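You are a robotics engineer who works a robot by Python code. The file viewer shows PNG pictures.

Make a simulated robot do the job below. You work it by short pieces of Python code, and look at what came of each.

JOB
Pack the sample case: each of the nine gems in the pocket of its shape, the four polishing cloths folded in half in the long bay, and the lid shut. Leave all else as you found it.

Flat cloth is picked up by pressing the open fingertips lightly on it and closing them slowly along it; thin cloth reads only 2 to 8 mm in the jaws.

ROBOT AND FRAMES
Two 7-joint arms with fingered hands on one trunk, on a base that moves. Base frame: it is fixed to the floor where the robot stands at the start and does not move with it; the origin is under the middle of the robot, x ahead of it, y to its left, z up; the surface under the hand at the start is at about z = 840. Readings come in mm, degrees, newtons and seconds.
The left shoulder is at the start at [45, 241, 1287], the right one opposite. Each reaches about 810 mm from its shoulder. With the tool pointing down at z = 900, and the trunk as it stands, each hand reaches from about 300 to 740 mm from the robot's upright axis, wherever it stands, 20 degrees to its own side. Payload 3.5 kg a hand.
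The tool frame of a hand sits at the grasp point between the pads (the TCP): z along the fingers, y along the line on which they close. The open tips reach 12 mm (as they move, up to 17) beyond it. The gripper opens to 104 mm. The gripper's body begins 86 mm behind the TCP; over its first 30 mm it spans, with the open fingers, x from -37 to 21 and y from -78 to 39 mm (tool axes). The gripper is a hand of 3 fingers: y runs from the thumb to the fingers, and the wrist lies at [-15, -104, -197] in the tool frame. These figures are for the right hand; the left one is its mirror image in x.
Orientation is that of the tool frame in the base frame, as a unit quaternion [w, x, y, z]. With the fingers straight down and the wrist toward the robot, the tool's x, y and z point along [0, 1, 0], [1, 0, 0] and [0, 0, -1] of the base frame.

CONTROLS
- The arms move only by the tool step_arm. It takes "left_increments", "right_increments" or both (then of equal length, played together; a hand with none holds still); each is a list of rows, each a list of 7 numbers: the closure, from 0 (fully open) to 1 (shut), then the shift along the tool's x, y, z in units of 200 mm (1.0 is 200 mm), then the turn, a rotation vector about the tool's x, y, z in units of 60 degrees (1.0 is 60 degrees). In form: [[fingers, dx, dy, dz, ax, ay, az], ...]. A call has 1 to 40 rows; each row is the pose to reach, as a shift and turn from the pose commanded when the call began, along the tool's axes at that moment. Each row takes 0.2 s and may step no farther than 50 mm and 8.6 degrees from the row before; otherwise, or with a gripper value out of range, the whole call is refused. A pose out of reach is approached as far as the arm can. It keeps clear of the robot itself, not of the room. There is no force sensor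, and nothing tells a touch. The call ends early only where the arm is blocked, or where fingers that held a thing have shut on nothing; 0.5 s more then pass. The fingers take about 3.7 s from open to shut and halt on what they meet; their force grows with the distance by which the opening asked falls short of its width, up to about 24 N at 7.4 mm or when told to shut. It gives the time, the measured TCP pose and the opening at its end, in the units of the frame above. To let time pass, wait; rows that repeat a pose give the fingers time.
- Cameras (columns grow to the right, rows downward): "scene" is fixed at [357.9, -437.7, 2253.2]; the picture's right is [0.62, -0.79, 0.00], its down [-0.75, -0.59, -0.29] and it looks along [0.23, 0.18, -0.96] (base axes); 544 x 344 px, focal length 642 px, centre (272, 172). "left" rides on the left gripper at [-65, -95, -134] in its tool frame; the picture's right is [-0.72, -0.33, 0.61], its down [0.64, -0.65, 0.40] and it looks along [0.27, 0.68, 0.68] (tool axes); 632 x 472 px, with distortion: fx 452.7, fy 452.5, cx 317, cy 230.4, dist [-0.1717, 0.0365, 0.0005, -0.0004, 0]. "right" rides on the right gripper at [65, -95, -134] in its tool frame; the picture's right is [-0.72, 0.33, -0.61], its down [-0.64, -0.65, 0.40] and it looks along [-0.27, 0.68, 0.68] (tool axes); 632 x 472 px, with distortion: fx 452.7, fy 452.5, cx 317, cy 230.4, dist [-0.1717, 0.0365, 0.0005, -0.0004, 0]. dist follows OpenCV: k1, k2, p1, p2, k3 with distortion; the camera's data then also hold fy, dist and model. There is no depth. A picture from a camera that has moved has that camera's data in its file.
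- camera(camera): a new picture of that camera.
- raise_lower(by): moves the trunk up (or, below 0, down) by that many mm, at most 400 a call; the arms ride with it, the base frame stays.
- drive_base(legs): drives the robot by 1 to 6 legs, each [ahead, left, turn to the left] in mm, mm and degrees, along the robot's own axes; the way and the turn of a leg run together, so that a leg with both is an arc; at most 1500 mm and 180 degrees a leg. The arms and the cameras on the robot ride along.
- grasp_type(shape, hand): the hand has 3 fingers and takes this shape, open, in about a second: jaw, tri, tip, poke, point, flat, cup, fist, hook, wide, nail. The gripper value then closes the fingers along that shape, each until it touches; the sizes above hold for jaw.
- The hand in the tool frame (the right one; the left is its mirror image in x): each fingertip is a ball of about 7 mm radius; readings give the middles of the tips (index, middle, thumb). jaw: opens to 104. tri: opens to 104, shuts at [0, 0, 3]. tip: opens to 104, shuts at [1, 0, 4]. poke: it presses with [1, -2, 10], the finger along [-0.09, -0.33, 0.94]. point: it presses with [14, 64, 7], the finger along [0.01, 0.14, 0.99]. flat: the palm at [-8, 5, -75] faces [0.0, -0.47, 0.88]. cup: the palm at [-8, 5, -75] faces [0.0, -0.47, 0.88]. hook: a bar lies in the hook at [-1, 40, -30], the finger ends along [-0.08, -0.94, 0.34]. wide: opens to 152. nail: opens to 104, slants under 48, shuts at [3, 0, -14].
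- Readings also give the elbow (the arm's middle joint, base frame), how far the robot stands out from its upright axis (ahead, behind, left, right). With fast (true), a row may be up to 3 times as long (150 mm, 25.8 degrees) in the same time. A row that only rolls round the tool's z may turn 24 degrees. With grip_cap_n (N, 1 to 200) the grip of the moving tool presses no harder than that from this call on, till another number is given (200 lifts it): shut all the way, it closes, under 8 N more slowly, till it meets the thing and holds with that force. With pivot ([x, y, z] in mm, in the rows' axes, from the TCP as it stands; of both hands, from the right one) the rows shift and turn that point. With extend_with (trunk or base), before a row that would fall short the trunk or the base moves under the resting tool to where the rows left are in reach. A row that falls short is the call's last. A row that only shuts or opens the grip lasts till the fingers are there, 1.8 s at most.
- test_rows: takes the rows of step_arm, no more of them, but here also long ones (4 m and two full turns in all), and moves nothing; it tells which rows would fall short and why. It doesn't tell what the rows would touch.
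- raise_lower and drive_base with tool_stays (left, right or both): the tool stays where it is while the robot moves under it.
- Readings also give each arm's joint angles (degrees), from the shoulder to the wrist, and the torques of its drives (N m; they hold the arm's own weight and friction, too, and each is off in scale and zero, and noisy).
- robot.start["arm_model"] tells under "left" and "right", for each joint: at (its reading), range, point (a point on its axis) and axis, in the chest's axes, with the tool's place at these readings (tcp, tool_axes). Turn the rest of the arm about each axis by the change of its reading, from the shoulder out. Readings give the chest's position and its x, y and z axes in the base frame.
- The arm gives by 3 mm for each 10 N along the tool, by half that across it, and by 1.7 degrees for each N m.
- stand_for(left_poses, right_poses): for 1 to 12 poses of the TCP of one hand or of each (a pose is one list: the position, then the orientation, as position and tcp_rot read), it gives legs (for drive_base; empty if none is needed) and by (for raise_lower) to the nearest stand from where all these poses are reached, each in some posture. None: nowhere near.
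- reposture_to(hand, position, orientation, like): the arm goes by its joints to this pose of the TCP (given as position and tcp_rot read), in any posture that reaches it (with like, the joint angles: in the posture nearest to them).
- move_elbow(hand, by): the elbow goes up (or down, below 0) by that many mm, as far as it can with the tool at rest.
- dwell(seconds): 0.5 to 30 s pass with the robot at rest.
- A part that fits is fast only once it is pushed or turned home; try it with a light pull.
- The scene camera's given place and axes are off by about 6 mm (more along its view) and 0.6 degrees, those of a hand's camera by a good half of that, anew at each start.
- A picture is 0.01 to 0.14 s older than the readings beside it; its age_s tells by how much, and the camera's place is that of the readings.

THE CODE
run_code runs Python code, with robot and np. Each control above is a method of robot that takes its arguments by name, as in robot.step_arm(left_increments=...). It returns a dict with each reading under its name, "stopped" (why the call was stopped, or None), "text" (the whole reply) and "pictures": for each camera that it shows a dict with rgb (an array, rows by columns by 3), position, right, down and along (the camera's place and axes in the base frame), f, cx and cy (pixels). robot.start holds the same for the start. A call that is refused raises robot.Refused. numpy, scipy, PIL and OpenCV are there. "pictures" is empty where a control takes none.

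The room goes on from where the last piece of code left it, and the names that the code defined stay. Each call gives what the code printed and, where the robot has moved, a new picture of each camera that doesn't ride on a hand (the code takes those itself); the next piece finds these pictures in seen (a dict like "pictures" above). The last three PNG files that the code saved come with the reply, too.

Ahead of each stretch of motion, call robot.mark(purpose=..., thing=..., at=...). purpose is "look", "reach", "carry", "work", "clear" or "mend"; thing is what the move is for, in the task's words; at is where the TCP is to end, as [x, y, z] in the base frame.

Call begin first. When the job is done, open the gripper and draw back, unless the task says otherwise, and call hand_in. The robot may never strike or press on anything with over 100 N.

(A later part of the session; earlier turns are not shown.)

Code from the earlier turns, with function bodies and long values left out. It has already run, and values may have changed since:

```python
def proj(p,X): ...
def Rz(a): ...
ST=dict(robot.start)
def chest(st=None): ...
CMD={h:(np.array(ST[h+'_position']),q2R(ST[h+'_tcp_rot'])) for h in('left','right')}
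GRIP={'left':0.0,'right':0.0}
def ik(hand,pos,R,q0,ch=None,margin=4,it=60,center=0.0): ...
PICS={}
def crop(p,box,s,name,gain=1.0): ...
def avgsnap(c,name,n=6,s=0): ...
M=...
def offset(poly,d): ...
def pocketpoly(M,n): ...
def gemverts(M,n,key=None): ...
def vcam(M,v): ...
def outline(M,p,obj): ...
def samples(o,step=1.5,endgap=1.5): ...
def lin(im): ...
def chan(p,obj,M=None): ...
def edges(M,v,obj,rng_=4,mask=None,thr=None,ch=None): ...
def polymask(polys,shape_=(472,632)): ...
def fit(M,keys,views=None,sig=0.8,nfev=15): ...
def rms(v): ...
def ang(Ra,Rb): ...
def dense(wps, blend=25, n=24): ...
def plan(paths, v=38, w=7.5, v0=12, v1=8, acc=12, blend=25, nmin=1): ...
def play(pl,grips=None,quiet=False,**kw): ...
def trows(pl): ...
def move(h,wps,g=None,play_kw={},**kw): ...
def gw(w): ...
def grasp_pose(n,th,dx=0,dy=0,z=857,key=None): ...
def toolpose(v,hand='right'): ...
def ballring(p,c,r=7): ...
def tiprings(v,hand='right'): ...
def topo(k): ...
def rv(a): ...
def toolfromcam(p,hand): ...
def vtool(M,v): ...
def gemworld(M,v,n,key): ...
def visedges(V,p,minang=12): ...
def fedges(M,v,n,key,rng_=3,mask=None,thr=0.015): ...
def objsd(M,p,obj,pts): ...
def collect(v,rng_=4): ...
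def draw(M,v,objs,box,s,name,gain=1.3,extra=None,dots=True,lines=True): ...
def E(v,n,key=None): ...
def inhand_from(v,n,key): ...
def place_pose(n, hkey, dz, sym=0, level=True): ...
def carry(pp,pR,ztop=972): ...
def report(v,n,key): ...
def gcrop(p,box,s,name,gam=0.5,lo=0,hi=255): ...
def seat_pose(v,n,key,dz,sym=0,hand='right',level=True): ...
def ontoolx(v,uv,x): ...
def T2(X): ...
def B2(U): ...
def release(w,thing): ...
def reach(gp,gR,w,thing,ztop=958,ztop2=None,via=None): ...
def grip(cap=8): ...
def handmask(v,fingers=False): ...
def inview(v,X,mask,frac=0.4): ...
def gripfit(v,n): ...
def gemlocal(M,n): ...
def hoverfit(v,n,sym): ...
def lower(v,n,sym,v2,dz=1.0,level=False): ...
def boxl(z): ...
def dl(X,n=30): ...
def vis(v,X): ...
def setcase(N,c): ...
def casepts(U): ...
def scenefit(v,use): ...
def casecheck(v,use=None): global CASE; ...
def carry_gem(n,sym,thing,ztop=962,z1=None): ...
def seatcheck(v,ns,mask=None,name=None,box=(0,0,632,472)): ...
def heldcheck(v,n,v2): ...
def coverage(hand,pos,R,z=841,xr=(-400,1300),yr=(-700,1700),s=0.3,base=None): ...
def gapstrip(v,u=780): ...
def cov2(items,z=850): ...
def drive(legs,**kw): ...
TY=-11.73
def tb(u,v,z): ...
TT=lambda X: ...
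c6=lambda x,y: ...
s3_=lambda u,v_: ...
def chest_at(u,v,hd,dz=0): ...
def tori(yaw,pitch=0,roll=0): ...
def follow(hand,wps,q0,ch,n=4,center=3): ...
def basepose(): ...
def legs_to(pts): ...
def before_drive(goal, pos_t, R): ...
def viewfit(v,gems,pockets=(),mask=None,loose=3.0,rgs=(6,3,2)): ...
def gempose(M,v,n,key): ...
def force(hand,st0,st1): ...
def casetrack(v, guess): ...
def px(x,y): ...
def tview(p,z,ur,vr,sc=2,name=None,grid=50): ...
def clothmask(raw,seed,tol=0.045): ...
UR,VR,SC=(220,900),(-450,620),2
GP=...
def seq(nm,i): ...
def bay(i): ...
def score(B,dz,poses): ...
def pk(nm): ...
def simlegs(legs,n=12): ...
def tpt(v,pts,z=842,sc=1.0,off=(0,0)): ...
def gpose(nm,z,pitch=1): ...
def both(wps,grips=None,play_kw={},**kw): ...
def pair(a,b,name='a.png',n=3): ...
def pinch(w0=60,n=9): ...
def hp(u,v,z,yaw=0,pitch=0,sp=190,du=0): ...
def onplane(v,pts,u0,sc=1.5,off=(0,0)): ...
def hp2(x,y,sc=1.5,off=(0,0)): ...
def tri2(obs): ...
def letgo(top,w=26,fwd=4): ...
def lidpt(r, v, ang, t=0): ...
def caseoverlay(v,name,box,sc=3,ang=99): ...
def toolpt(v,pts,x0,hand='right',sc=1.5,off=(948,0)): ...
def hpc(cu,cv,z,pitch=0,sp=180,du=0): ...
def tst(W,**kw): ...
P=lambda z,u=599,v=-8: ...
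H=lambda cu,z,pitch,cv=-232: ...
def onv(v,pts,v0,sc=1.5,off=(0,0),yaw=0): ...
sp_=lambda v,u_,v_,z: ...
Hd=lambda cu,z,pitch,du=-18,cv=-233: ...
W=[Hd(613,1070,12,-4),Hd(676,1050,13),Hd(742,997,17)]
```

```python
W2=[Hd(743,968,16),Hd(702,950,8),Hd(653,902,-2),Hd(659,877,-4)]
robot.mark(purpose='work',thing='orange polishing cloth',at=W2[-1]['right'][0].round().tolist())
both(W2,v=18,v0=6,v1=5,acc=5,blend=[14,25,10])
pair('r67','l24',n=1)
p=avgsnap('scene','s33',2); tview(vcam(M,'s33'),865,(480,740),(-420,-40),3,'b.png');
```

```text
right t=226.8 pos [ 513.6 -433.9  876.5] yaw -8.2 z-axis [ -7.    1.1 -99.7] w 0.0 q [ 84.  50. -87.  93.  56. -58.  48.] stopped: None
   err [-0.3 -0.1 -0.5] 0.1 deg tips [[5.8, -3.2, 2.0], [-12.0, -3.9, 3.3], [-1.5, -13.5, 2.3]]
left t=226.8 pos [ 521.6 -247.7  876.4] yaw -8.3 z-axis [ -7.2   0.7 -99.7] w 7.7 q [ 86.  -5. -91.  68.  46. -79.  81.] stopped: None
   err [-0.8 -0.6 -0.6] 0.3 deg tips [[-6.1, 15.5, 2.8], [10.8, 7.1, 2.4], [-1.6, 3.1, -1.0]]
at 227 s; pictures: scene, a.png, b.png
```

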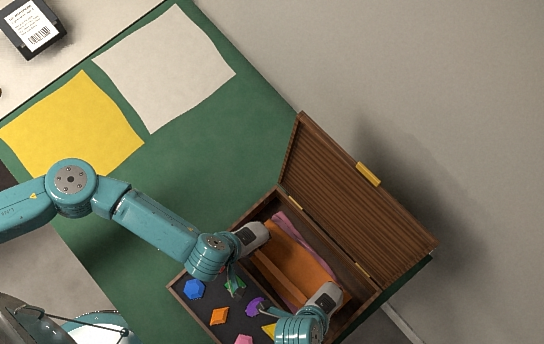

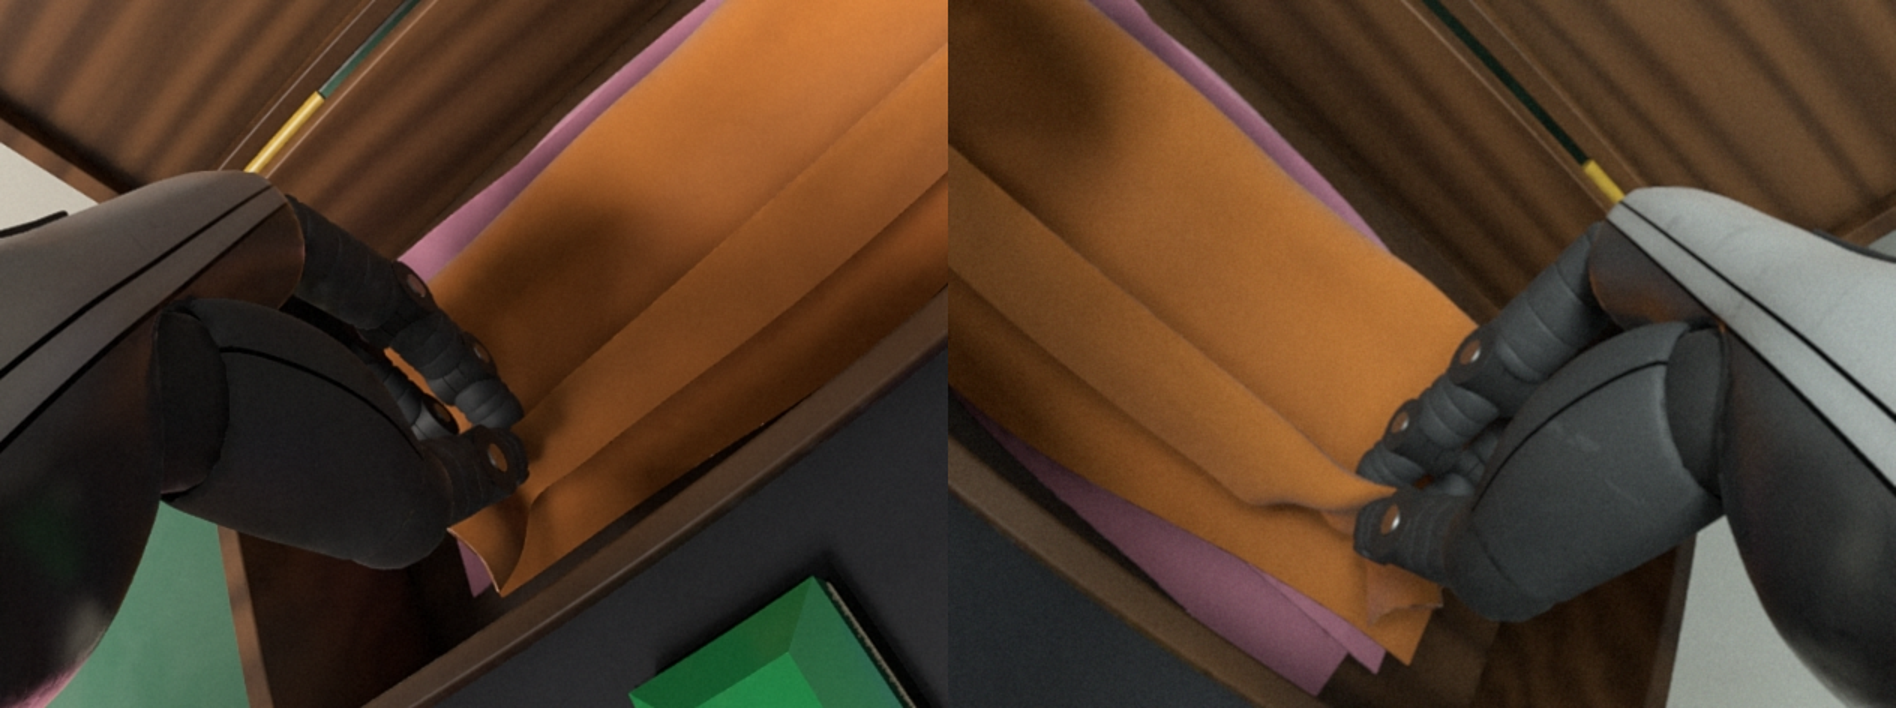

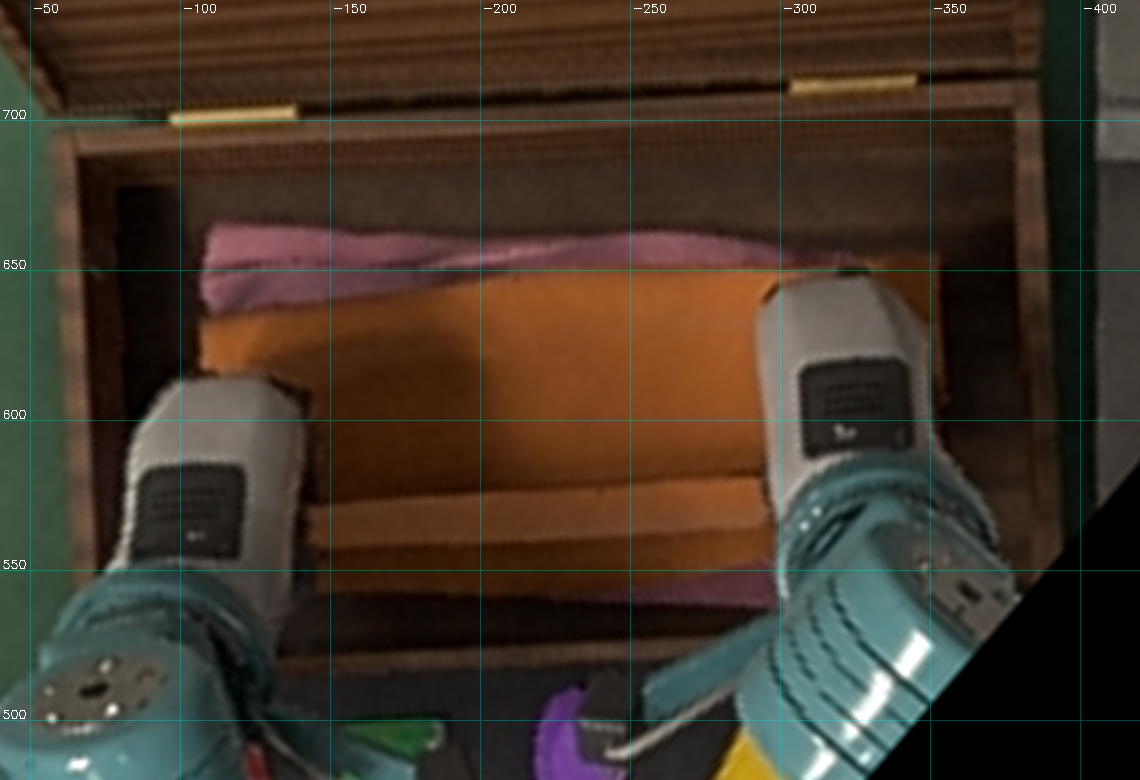

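```python
top=hpc(665,-225,1000,2,200,0)
robot.mark(purpose='clear',thing='orange polishing cloth',at=top['right'][0].round().tolist())
a=Hd(658,872,-4,-10)
play({hd:[a[hd]]*3 for hd in a},{'right':gw(27),'left':gw(27)})
if min(ST['right_gripper_width'],ST['left_gripper_width'])>14:
    both([Hd(661,915,-3,-8),top],v=32,v0=6,acc=8,blend=20)
pair('r68','l25',n=2)
p=avgsnap('scene','s34',3); tview(vcam(M,'s34'),865,(480,740),(-420,-40),3,'b.png');
```

```text
right t=227.9 pos [ 508.6 -433.   871.6] yaw -8.2 z-axis [ -7.    0.8 -99.7] w 26.6 q [ 84.  51. -87.  94.  55. -58.  49.] stopped: None
   err [-0.3  0.1 -0.4] 0.2 deg tips [[5.9, 21.3, 4.0], [-10.3, 21.5, 3.8], [0.7, -21.8, 2.8]]
left t=227.9 pos [ 525.4 -247.2  872.2] yaw -8.2 z-axis [ -6.8   0.8 -99.8] w 28.5 q [ 86.  -5. -91.  67.  46. -78.  81.] stopped: None
   err [0.1 0.3 0.2] 0.2 deg tips [[-6.3, 20.3, 3.9], [11.4, 20.5, 4.0], [0.1, -21.7, 2.4]]
right t=230.0 pos [ 511.3 -432.3 1000.1] yaw -8.1 z-axis [   3.1   -0.2 -100. ] w 26.9 q [ 95.  55. -82. 102.  61. -68.  48.] stopped: None
   err [0.2 0.1 0.1] 0.3 deg tips [[5.9, 21.3, 4.0], [-10.3, 21.5, 3.8], [-0.1, -20.8, 2.9]]
left t=230.0 pos [ 538.9 -233.9 1000.1] yaw -8.3 z-axis [  3.3  -0.8 -99.9] w 28.2 q [ 97.  -0. -85.  77.  49. -88.  80.] stopped: None
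   err [-0.4  0.5  0.1] 0.2 deg tips [[-6.3, 20.3, 3.9], [11.4, 20.5, 4.0], [-0.4, -21.0, 2.9]]
at 230 s; pictures: scene, a.png, b.png
```

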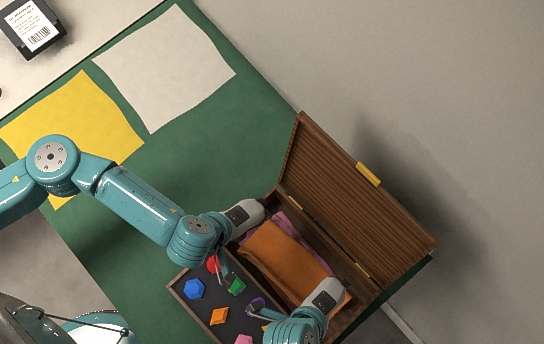

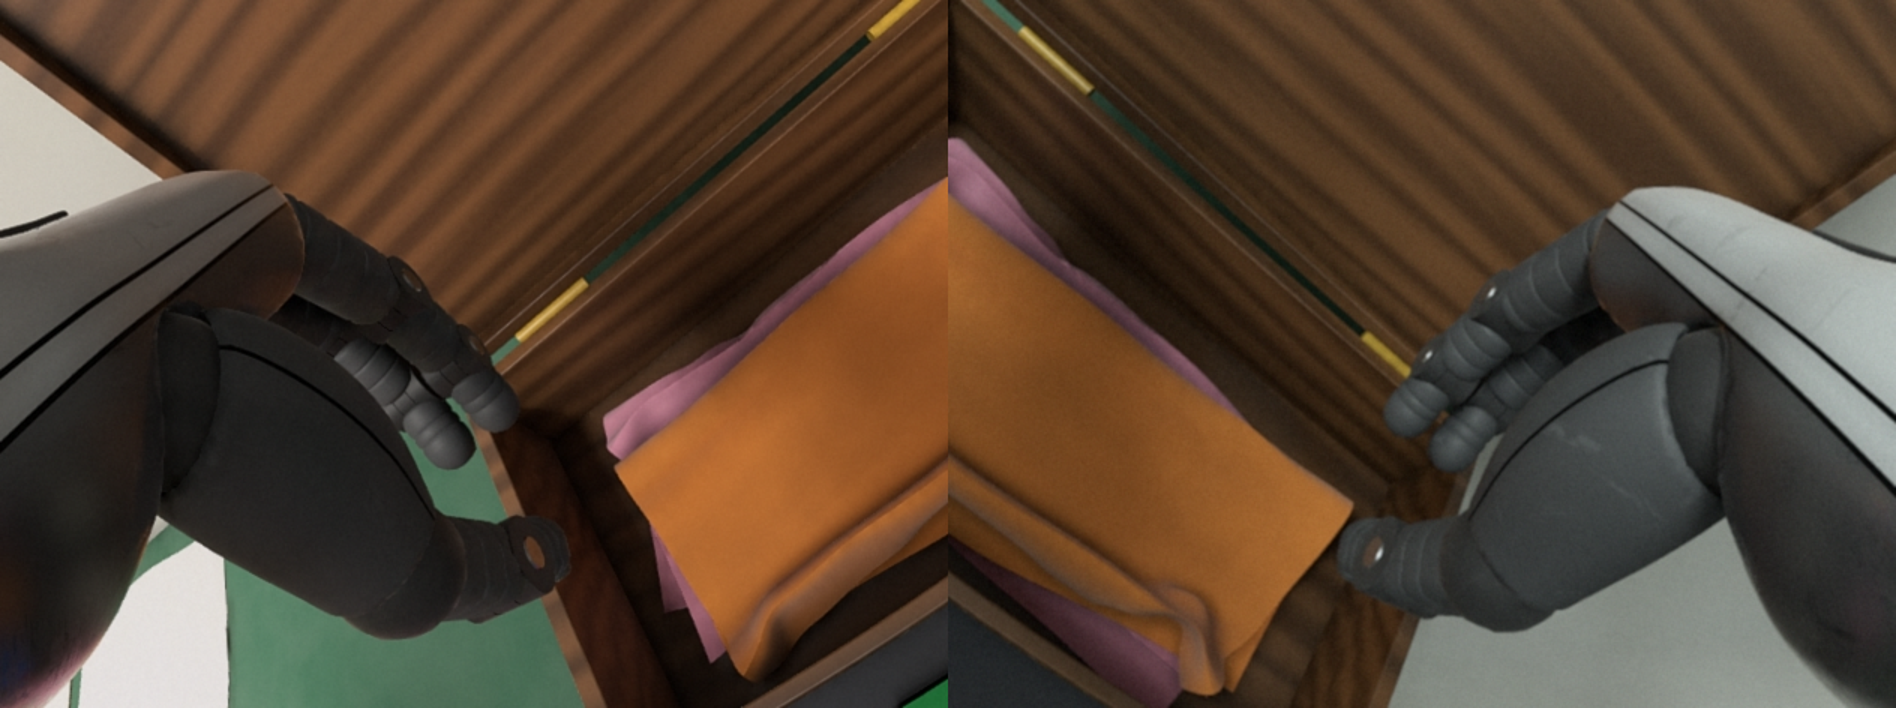

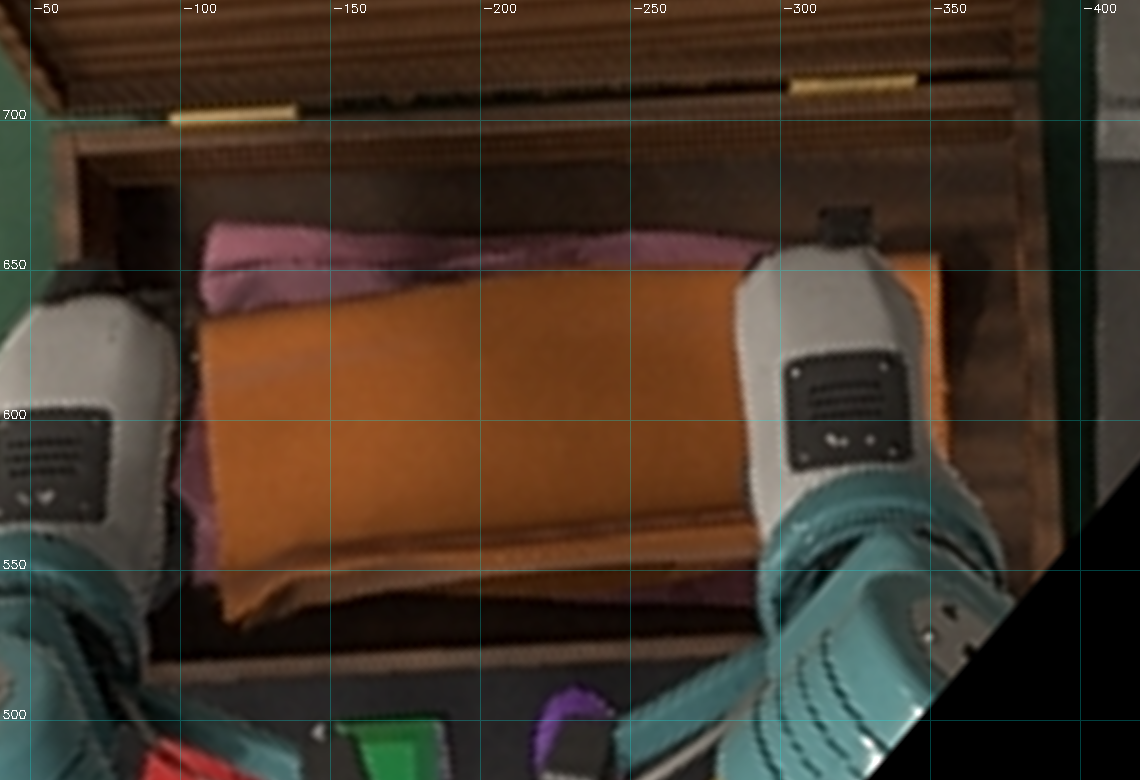

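```python
print('fold L',tri2([('l25',hp2(615,466)),('s34',sp_('s34',632,-106.5,865))]))
print('fold R',tri2([('r68',hp2(1352,508,1.5,(948,0))),('s34',sp_('s34',655,-353,865))]))
print('corner L',tri2([('l25',hp2(750,680)),('s34',sp_('s34',532,-118,865))]))
print('pink corner L',tri2([('l25',hp2(604,417)),('s34',sp_('s34',665,-111,865))]))
p=avgsnap('right','r68',6); gcrop(p,(0,280,280,472),4,'a.png',0.6)
p=avgsnap('left','l25',6); gcrop(p,(400,280,632,472),5,'b.png',0.55)
```

```text
fold L (array([ 630.8, -110.4,  876.9]), [np.float64(1.9), np.float64(1.9)])
fold R (array([ 652.5, -354.1,  875.3]), [np.float64(1.4), np.float64(1.4)])
corner L (array([ 533.4, -114. ,  842.5]), [np.float64(0.3), np.float64(0.3)])
pink corner L (array([ 665.7, -112.3,  862.5]), [np.float64(1.7), np.float64(1.7)])
at 230 s; pictures: a.png, b.png
```

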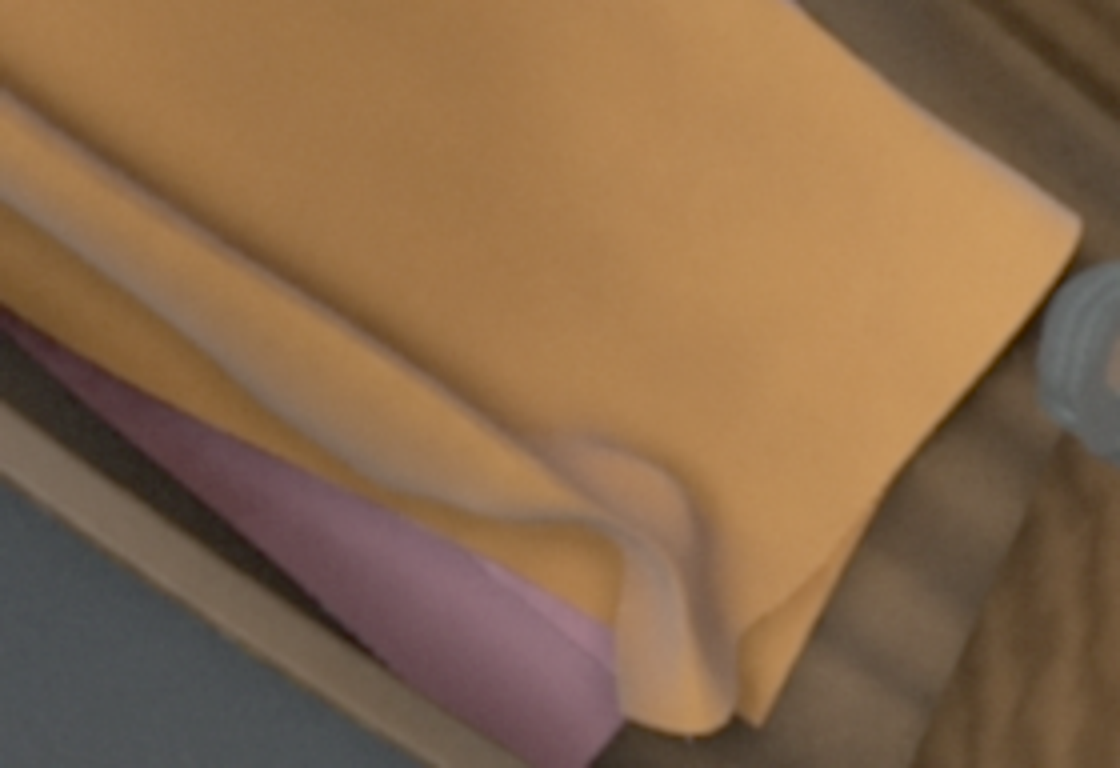

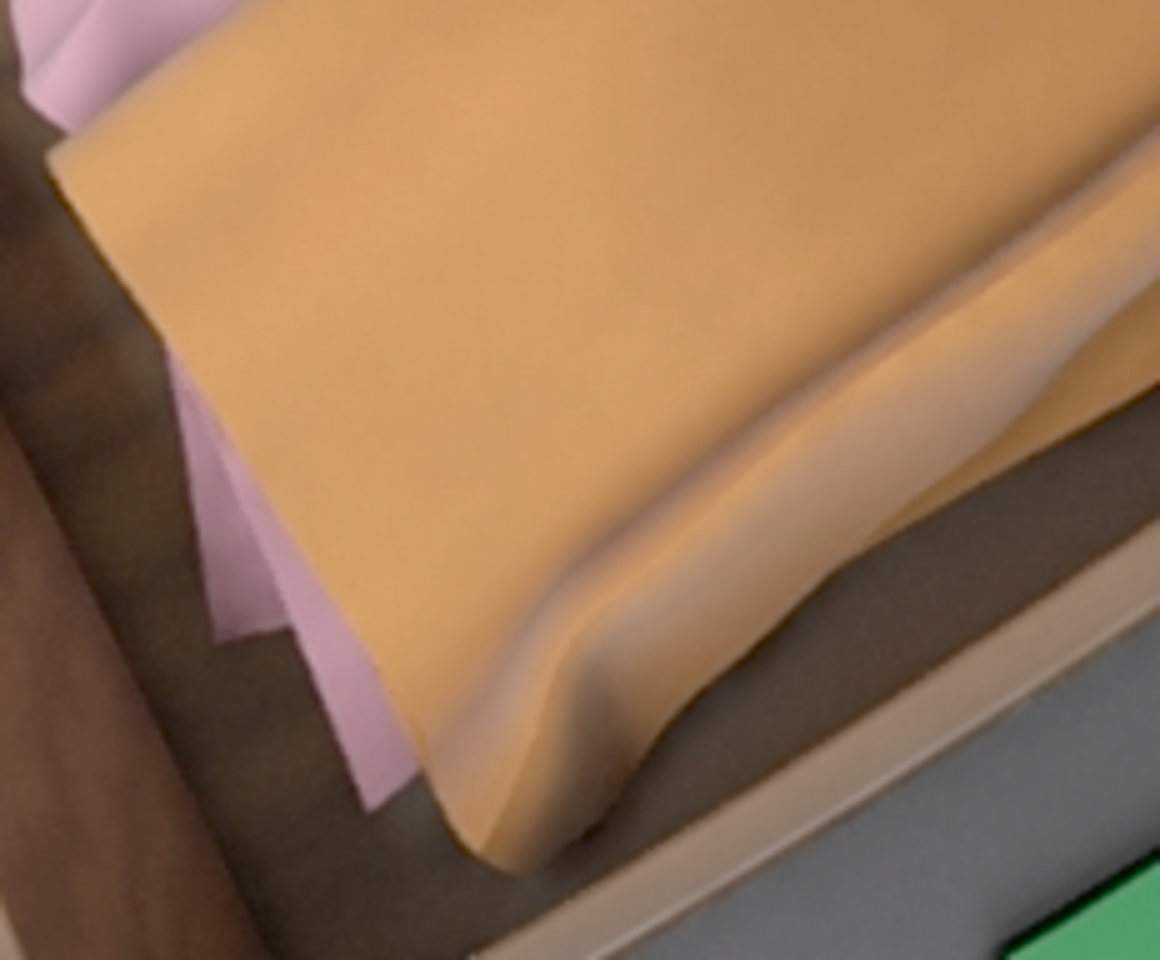

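```python
b=basepose(); cp,cR=chest(); Hb=Rz(TY+b[2]); CH0=(Hb.T@(cp-tb(b[0],b[1],0)),Hb.T@cR); print(CH0[0])
def chest2(u,v,hd): H_=Rz(TY+hd); return tb(u,v,0)+H_@CH0[0],H_@CH0[1]
def chk(B,W):
    out=[]
    for hand in('right','left'):
        w=[x[hand] for x in W]; ch=chest2(*B); q,e=ik(hand,*w[0],np.array(ST[hand+'_joint angles']),ch,it=100,center=3)
        f=follow(hand,w,q,ch,n=2); out.append((hand,round(e),[(o[0],o[1],o[2][3]) for o in f]))
    print(B,out)
Wy=[hp(500,346,980,0,1,184),hp(498,346,851,0,1,184),hp(510,340,1160,0,12,186)]
Ww=[hp(590,352,980,0,1,184),hp(598,354,851,0,1,184),hp(570,340,1160,0,12,186)]
for B in [(0,165,0),(0,210,0),(0,170,10)]: chk(B,Wy); chk(B,Ww)
Wb=[Hd(750,1165,15,0),Hd(755,1085,15,0),Hd(632,1000,5,0),Hd(722,895,25,0)]
Wb2=[Hd(620,1165,12,0),Hd(615,1085,12,0),Hd(742,1010,17,0),Hd(655,897,-22,0)]
for B in [(0,-58,0),(10,-100,0),(20,-140,0)]: chk(B,Wb); chk(B,Wb2)
raw=tview(vcam(M,'s25'),842,UR,VR,SC,None)
for nm,(u,v),tol,uq in [('yellow',(410,345),0.09,505),('white',(690,345),0.04,595)]:
    raw=tview(vcam(M,'s20'),842,UR,VR,SC,None); m=clothmask(raw,(int((UR[1]-u)*SC),int((VR[1]-v)*SC)),tol); r_,c_=np.nonzero(m); U=UR[1]-r_/SC; V=VR[1]-c_/SC
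    k=np.abs(U-uq)<2; vc=(V[k].min()+V[k].max())/2; print(nm,V[k].min(),V[k].max(),[(vc+d,U[np.abs(V-vc-d)<2].min(),U[np.abs(V-vc-d)<2].max()) for d in(-93,93)])
```

```text
[  51.54    0.99 1179.  ]
(0, 165, 0) [('right', 0, [(0, 21, 85), (0, 20, 89)]), ('left', 0, [(0, 21, 118), (0, 17, 121)])]
(0, 165, 0) [('right', 0, [(0, 12, 54), (0, 19, 75)]), ('left', 0, [(0, 46, 93), (0, 32, 107)])]
(0, 210, 0) [('right', 0, [(0, 29, 94), (0, 20, 98)]), ('left', 0, [(0, 21, 119), (0, 16, 122)])]
(0, 210, 0) [('right', 0, [(0, 22, 66), (0, 23, 85)]), ('left', 0, [(0, 45, 94), (0, 29, 108)])]
(0, 170, 10) [('right', 0, [(0, 26, 98), (0, 17, 101)]), ('left', 0, [(0, 31, 109), (0, 27, 112)])]
(0, 170, 10) [('right', 0, [(0, 31, 73), (0, 18, 90)]), ('left', 0, [(0, 54, 80), (0, 36, 97)])]
(0, -58, 0) [('right', 0, [(0, 49, 86), (0, 31, 113), (0, 36, 98)]), ('left', 0, [(0, 13, 54), (0, 19, 84), (0, 17, 67)])]
(0, -58, 0) [('right', 0, [(0, 24, 120), (0, 35, 93), (0, 40, 77)]), ('left', 0, [(0, 21, 90), (0, 17, 63), (0, 10, 40)])]
(10, -100, 0) [('right', 0, [(0, 46, 90), (0, 27, 117), (0, 32, 101)]), ('left', 0, [(0, 24, 68), (0, 25, 95), (0, 26, 80)])]
(10, -100, 0) [('right', 0, [(0, 20, 124), (0, 32, 97), (0, 40, 81)]), ('left', 0, [(0, 24, 101), (0, 26, 76), (0, 22, 59)])]
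(20, -140, 0) [('right', 0, [(0, 43, 92), (0, 25, 119), (0, 30, 103)]), ('left', 0, [(0, 32, 79), (0, 24, 104), (0, 30, 89)])]
(20, -140, 0) [('right', 0, [(0, 19, 125), (0, 30, 99), (0, 39, 84)]), ('left', 0, [(0, 24, 110), (0, 33, 86), (0, 31, 71)])]
yellow 222.5 468.0 [(np.float64(252.25), np.float64(285.0), np.float64(533.5)), (np.float64(438.25), np.float64(289.0), np.float64(535.5))]
white 229.0 476.0 [(np.float64(259.5), np.float64(561.5), np.float64(809.5)), (np.float64(445.5), np.float64(570.0), np.float64(817.0))]
at 230 s; pictures: none, as the robot has not moved
```

```python
def gp2(nm,z,pr=1.5,pl=0.5):
    return {'right':gpose(nm,z,pr)['right'],'left':gpose(nm,z,pl)['left']}
GP['yellow']=((496.5,252),(498.5,438))
g=gp2('yellow',850.3)
robot.mark(purpose='reach',thing='yellow polishing cloth',at=g['right'][0].round().tolist())
r=drive(legs_to([(0,185,0)])); print(basepose())
if not r['stopped']:
    both([hp(505,335,935,-0.5,1,188),gp2('yellow',885),g],{'right':gw(44),'left':gw(44)},blend=[45,14],v1=4,acc=9)
    pair('r69','l26',n=1)
    p=avgsnap('scene','s35',4); tview(vcam(M,'s35'),865,(480,740),(-420,-40),3,'b.png');
```

```text
base [37.8, 177.6, -12.3] stands out [650.0, 240.0, 290.0, 540.0] stopped None
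left t=232.0 pos [586.1  -4.7 999.7] yaw -8.8 z-axis [  3.2  -1.  -99.9] w 28.2 q [ 97.  -1. -85.  77.  49. -88.  80.] stopped: None
right t=232.0 pos [ 556.8 -202.4 1000.2] yaw -8.6 z-axis [   3.1   -0.2 -100. ] w 26.9 q [ 95.  55. -82. 102.  61. -68.  48.] stopped: None
[  0.9  181.58  -0.57]
right t=235.5 pos [537.4 146.8 852.6] yaw -12.3 z-axis [   2.4   -0.4 -100. ] w 43.8 q [ 82.   1. -96.  89.  34. -85.  94.] stopped: None
   err [0.  1.  2.3] 0.1 deg tips [[5.3, 28.9, 4.2], [-11.1, 28.6, 4.2], [-0.8, -29.6, 3.4]]
left t=235.5 pos [577.3 327.5 852.5] yaw -12.3 z-axis [   1.4   -0.2 -100. ] w 42.9 q [ 77.  62. -90. 119.  35. -62.  72.] stopped: None
   err [ 0.2 -0.   2.2] 0.3 deg tips [[-5.6, 28.0, 3.5], [10.7, 29.2, 4.2], [0.6, -29.8, 2.4]]
at 235 s; pictures: scene, a.png, b.png
```

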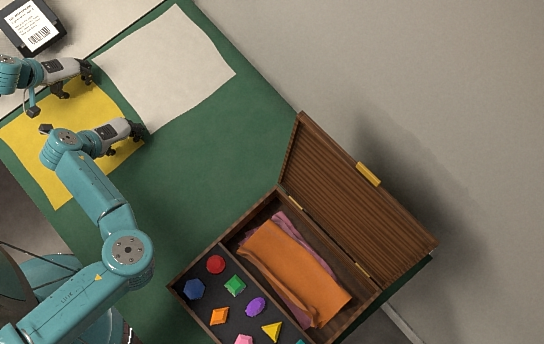

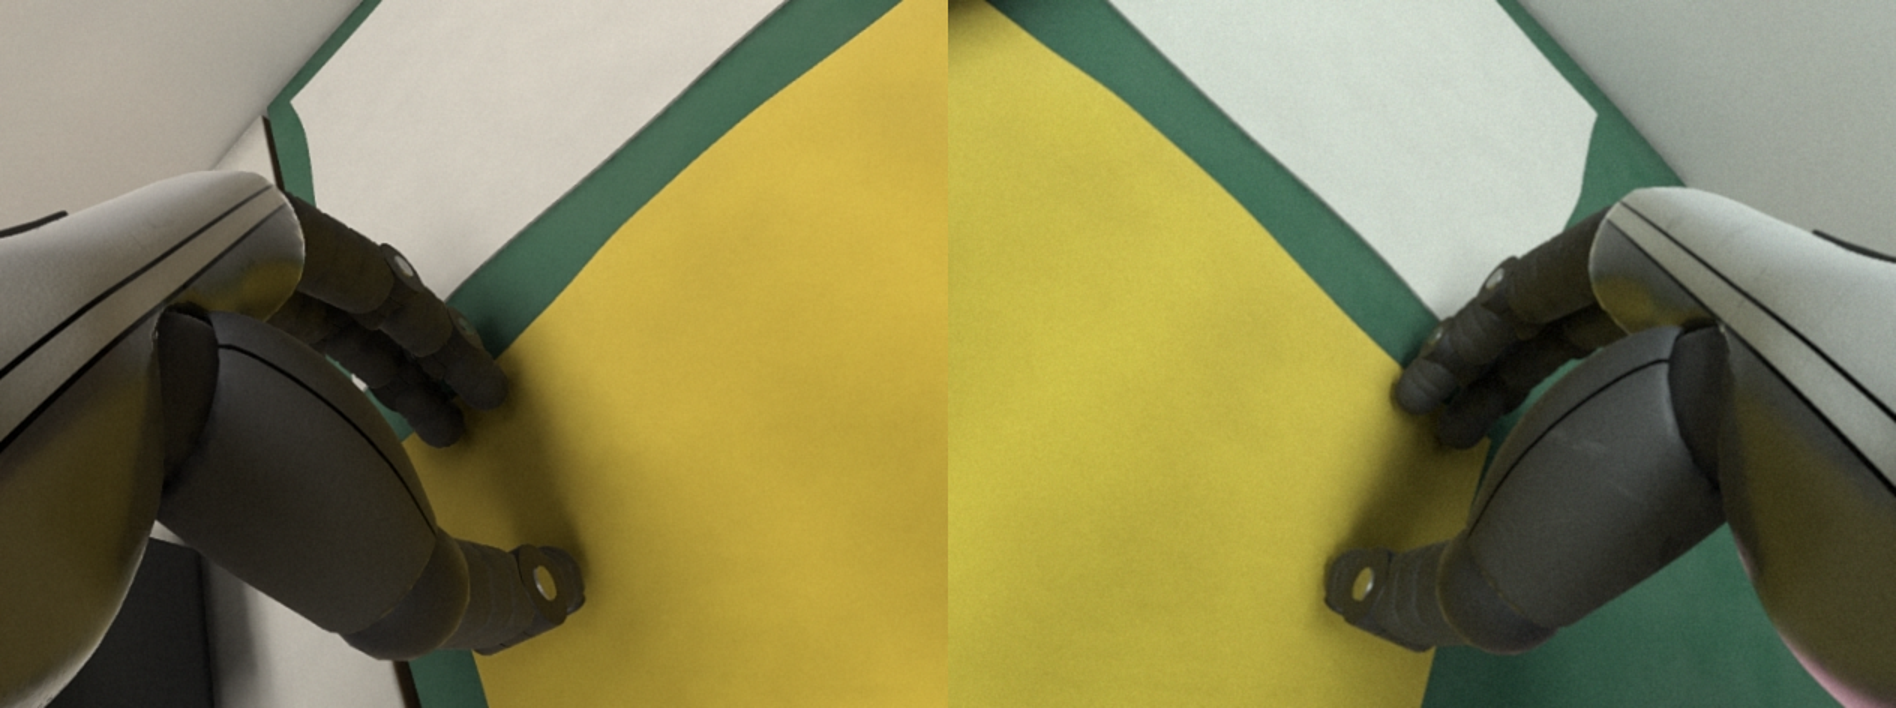

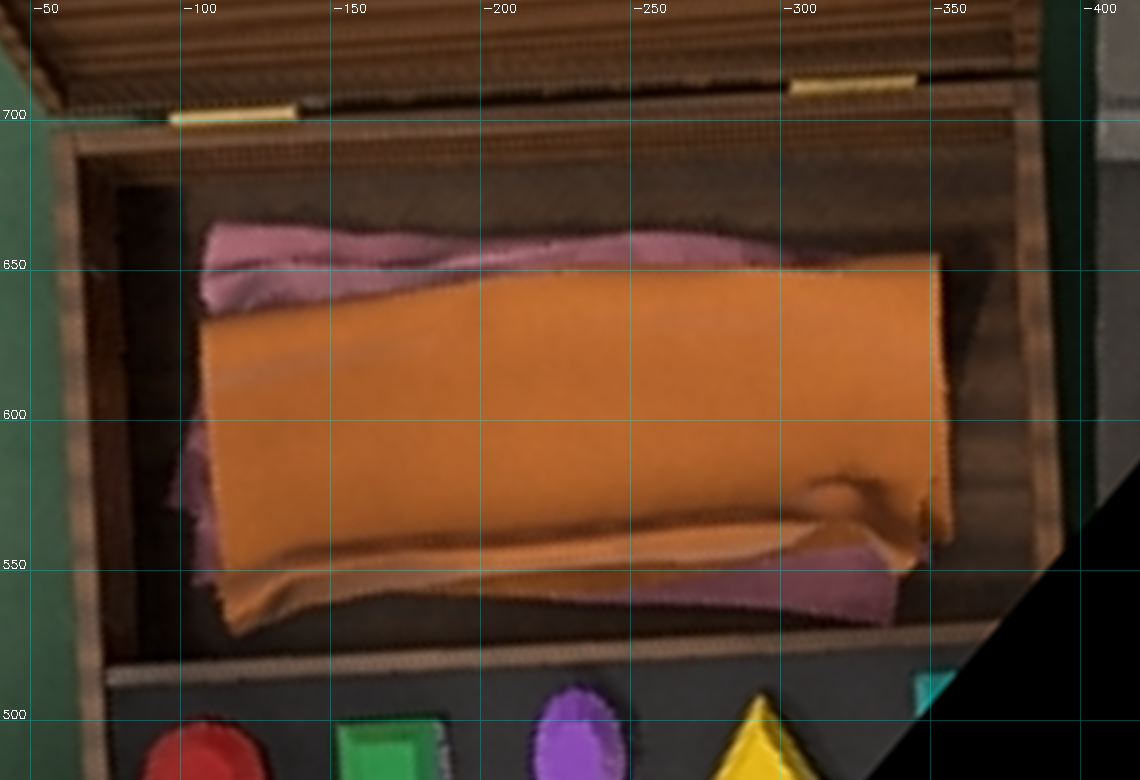

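```python
def pinch2(nm,z0=850.3,z1=848.4,n=10,pr=1.5,pl=0.5):
    zs=np.linspace(z0,z1,n+1)[1:]; G=[gp2(nm,z,pr,pl) for z in zs]
    r=play({hd:[g[hd] for g in G] for hd in('right','left')},{'right':1.0,'left':1.0},quiet=True)
    GRIP['right']=GRIP['left']=1.0
    for i in range(4): robot.camera(camera='scene')
    for hd in('right','left'): print(hd,ST[hd+'_position'],ST[hd+'_gripper_width'],ST[hd+'_fingertips'])
robot.mark(purpose='reach',thing='yellow polishing cloth',at=CMD['right'][0].round().tolist())
pinch2('yellow')
pair('r70','l27',n=1)
```

```text
right [538.1, 145.9, 851.0] 0.0 [[6.4, -2.4, 2.7], [-11.0, -5.1, 2.8], [1.0, -11.6, 1.1]]
left [577.6, 328.6, 851.2] 2.2 [[-4.8, 10.2, 2.0], [7.9, -0.1, 3.0], [-5.2, -3.0, 1.4]]
at 240 s; pictures: scene, a.png
```

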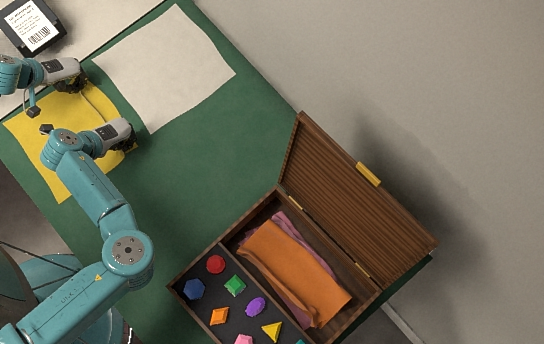

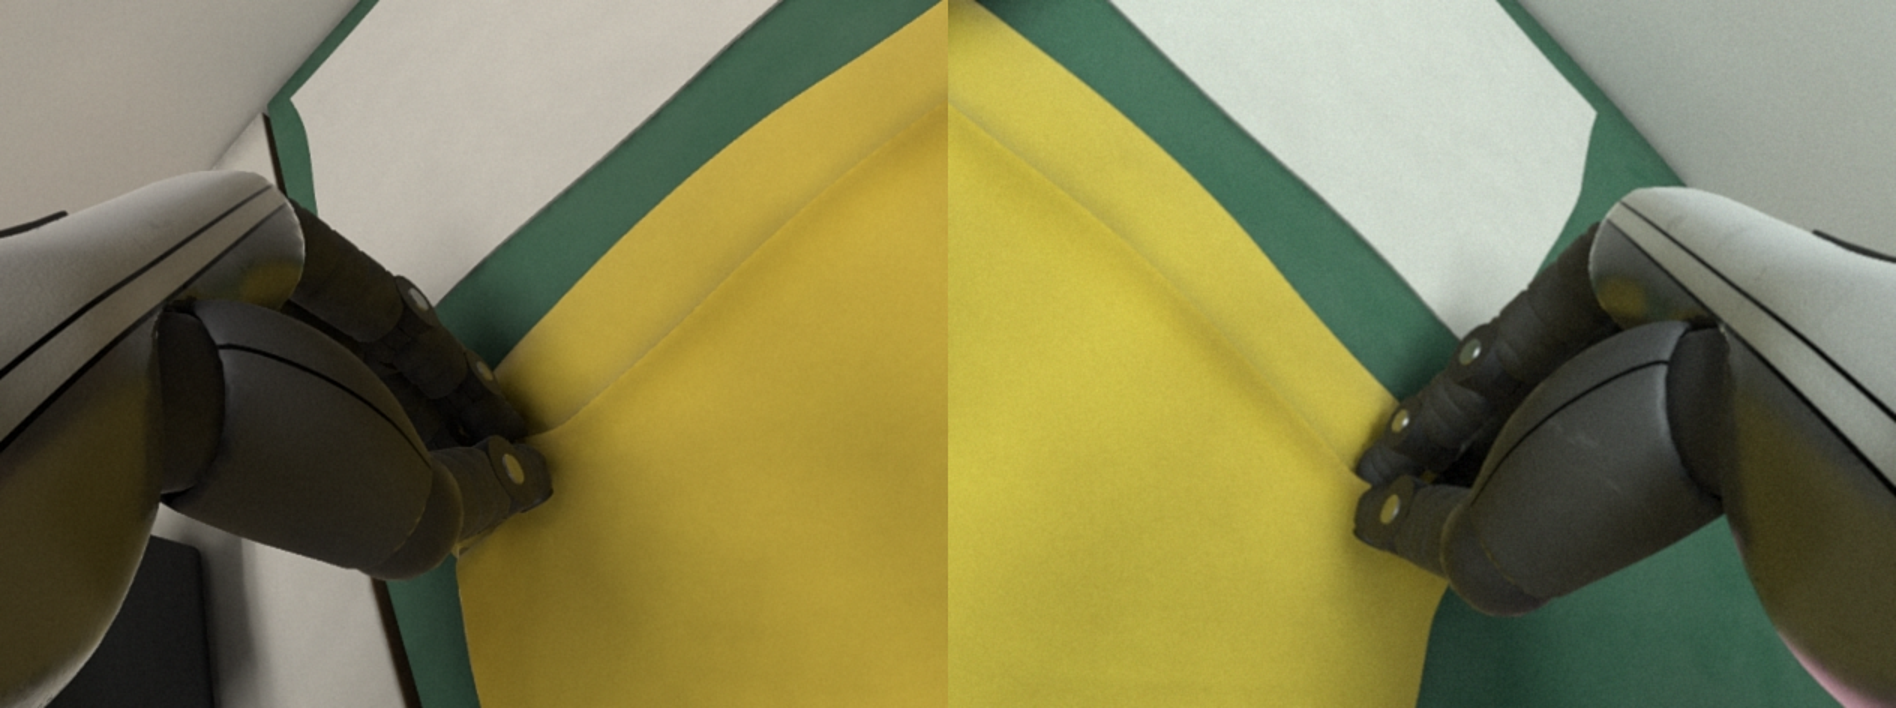

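```python
print('edge',tpt('r70',[(1400,400),(1240,225),(1100,90)],843,1.5,(948,0)).tolist(),tpt('l27',[(497,372),(650,205),(800,95)],843).tolist())
W=[hp(497,345,905,-0.5,2,187,-2),hp(500,320,1090,0,9,187,-8),hp(535,215,1160,2,13,187,-9)]
robot.mark(purpose='carry',thing='yellow polishing cloth',at=W[-1]['right'][0].round().tolist())
both(W,{'right':1.0,'left':1.0},v=28,v0=6,v1=4,acc=5,blend=[30,60])
for i in range(6): robot.camera(camera='scene')
pair('r71','l28',n=1)
p=avgsnap('scene','s36',1); crop(p,(0,0,300,254),4,'b.png')
```

```text
edge [[522.9, 261.8], [534.6, 327.4], [538.8, 380.6]] [[447.3, 398.2], [458.7, 329.8], [454.2, 275.9]]
right t=243.7 pos [ 556.4    9.5 1160.1] yaw -9.9 z-axis [ 22.8  -3.9 -97.3] w 0.0 q [111.  25. -75. 106.  57. -95.  74.] stopped: None
   err [0.2 0.7 0.1] 0.4 deg tips [[5.3, -2.0, 2.0], [-11.0, -5.1, 2.8], [0.9, -11.2, 0.6]]
left t=243.7 pos [ 578.8  194.2 1160.4] yaw -9.6 z-axis [ 22.4  -3.7 -97.4] w 0.3 q [113.  37. -76. 116.  60. -96.  76.] stopped: None
   err [-0.1 -0.5  0.4] 0.2 deg tips [[-6.1, 10.0, 3.7], [10.3, -7.9, -0.1], [-5.2, -0.9, 1.5]]
at 245 s; pictures: scene, a.png, b.png
```

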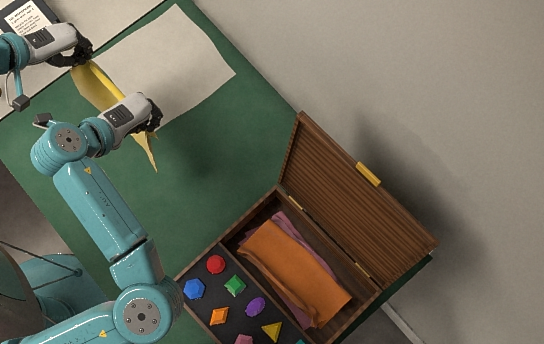

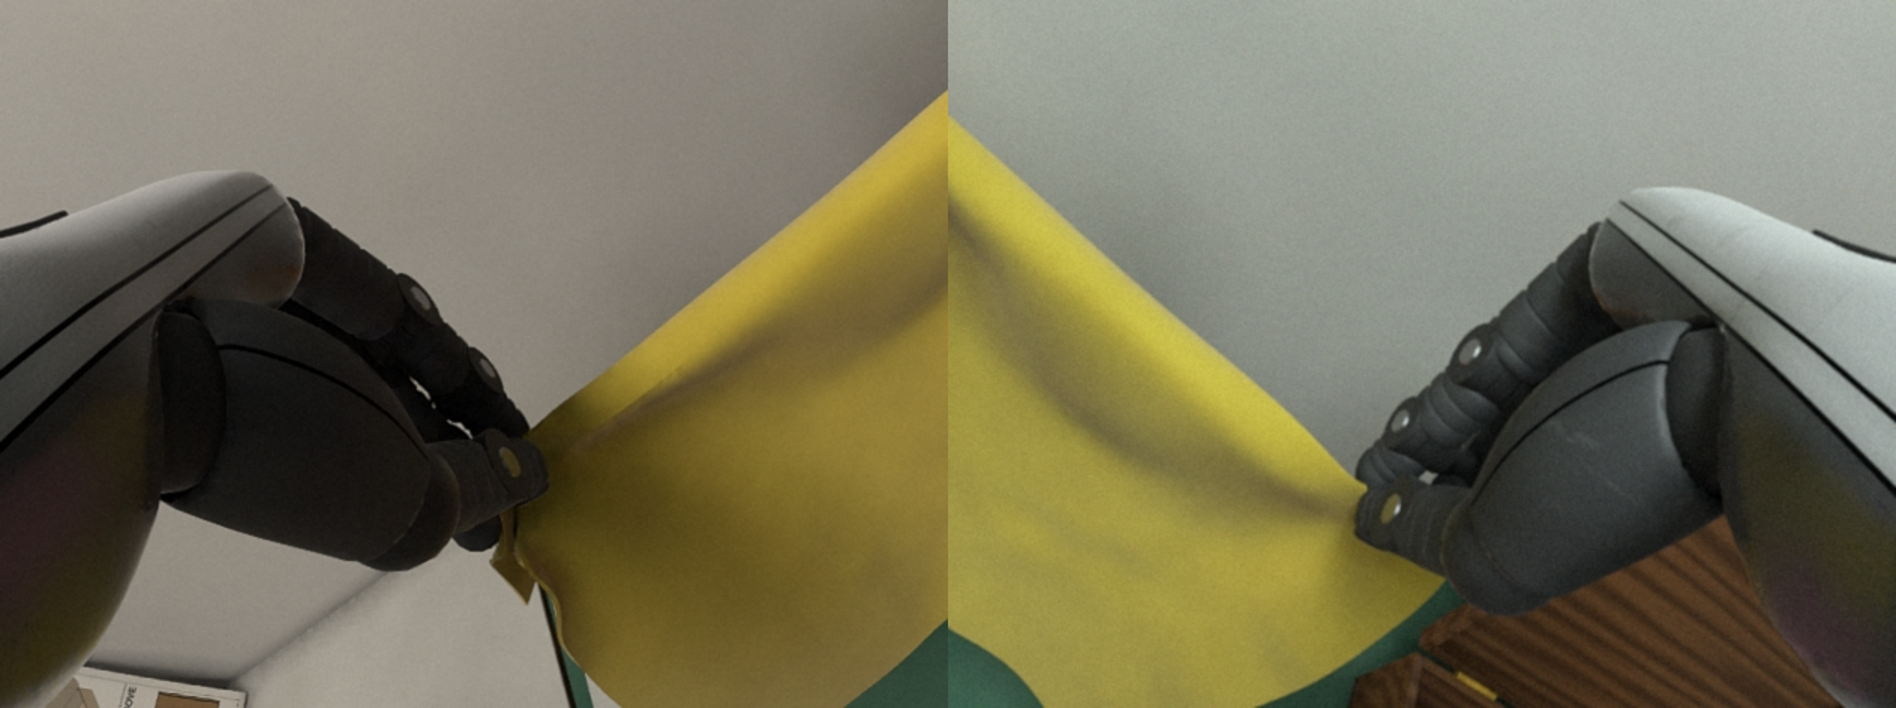

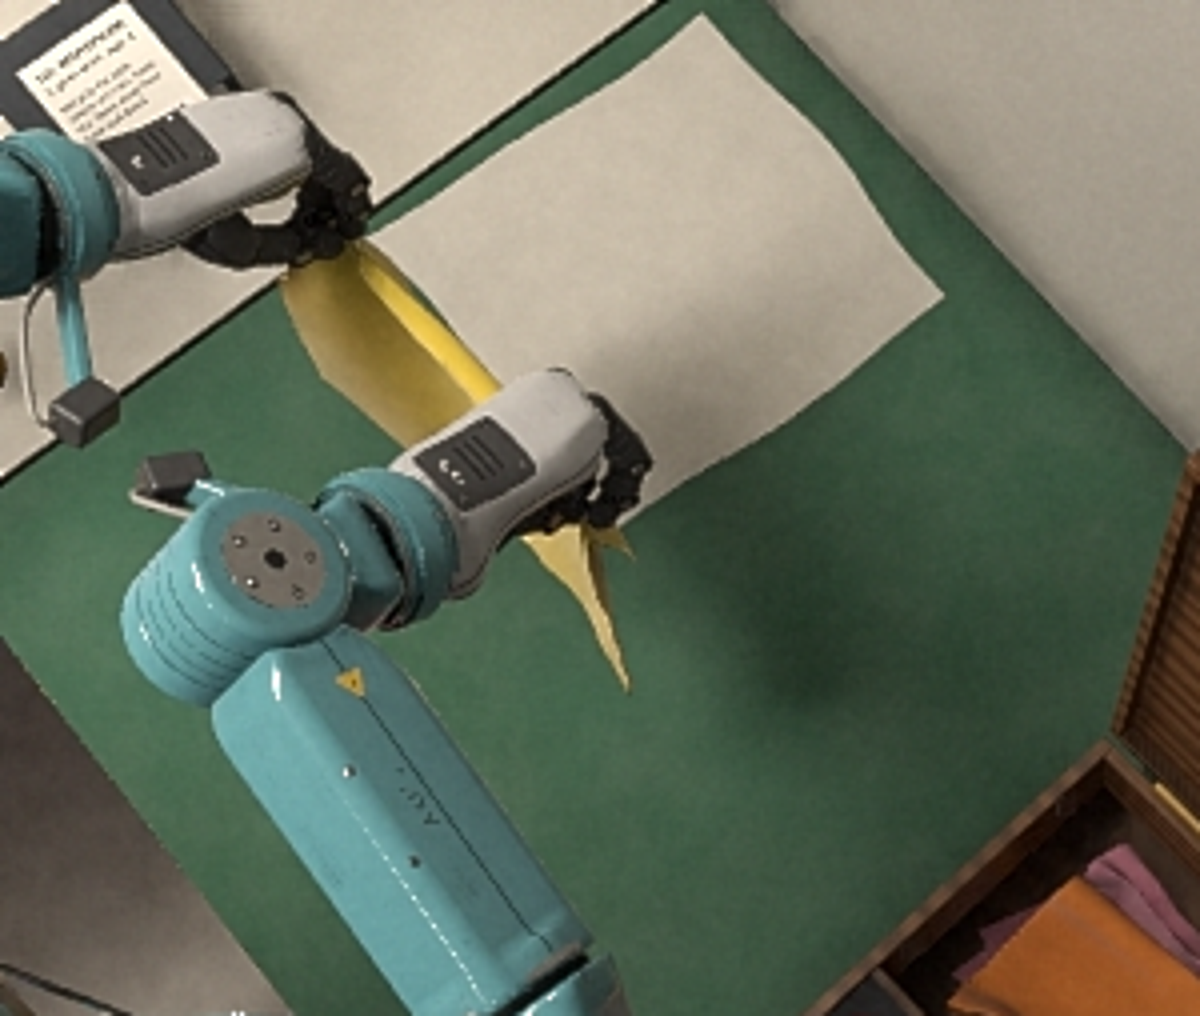

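```python
robot.mark(purpose='carry',thing='yellow polishing cloth',at=tb(545,-150,1160).round().tolist())
r=drive(legs_to([(8,-95,0)])); print(basepose())
for i in range(8): robot.camera(camera='scene')
pair('r72','l29',n=1)
p=avgsnap('scene','s37',1); tview(vcam(M,'s37'),957,(440,660),(-260,140),3,'b.png',20); print(TT(CMD['right'][0]),TT(CMD['left'][0]))
```

```text
base [-15.1, -99.3, -11.9] stands out [580.0, 240.0, 460.0, 400.0] stopped None
left t=247.3 pos [ 529.3  -80.5 1160.2] yaw -9.3 z-axis [ 22.4  -3.4 -97.4] w 0.3 q [113.  37. -76. 116.  60. -96.  76.] stopped: None
right t=247.3 pos [ 507.4 -265.8 1159.5] yaw -9.6 z-axis [ 22.5  -3.9 -97.4] w 0.0 q [111.  25. -75. 107.  57. -95.  74.] stopped: None
[   5.4  -100.3    -0.17]
[[ 550.84 -157.09 1159.5 ]] [[ 534.61   28.79 1160.2 ]]
at 249 s; pictures: scene, a.png, b.png
```

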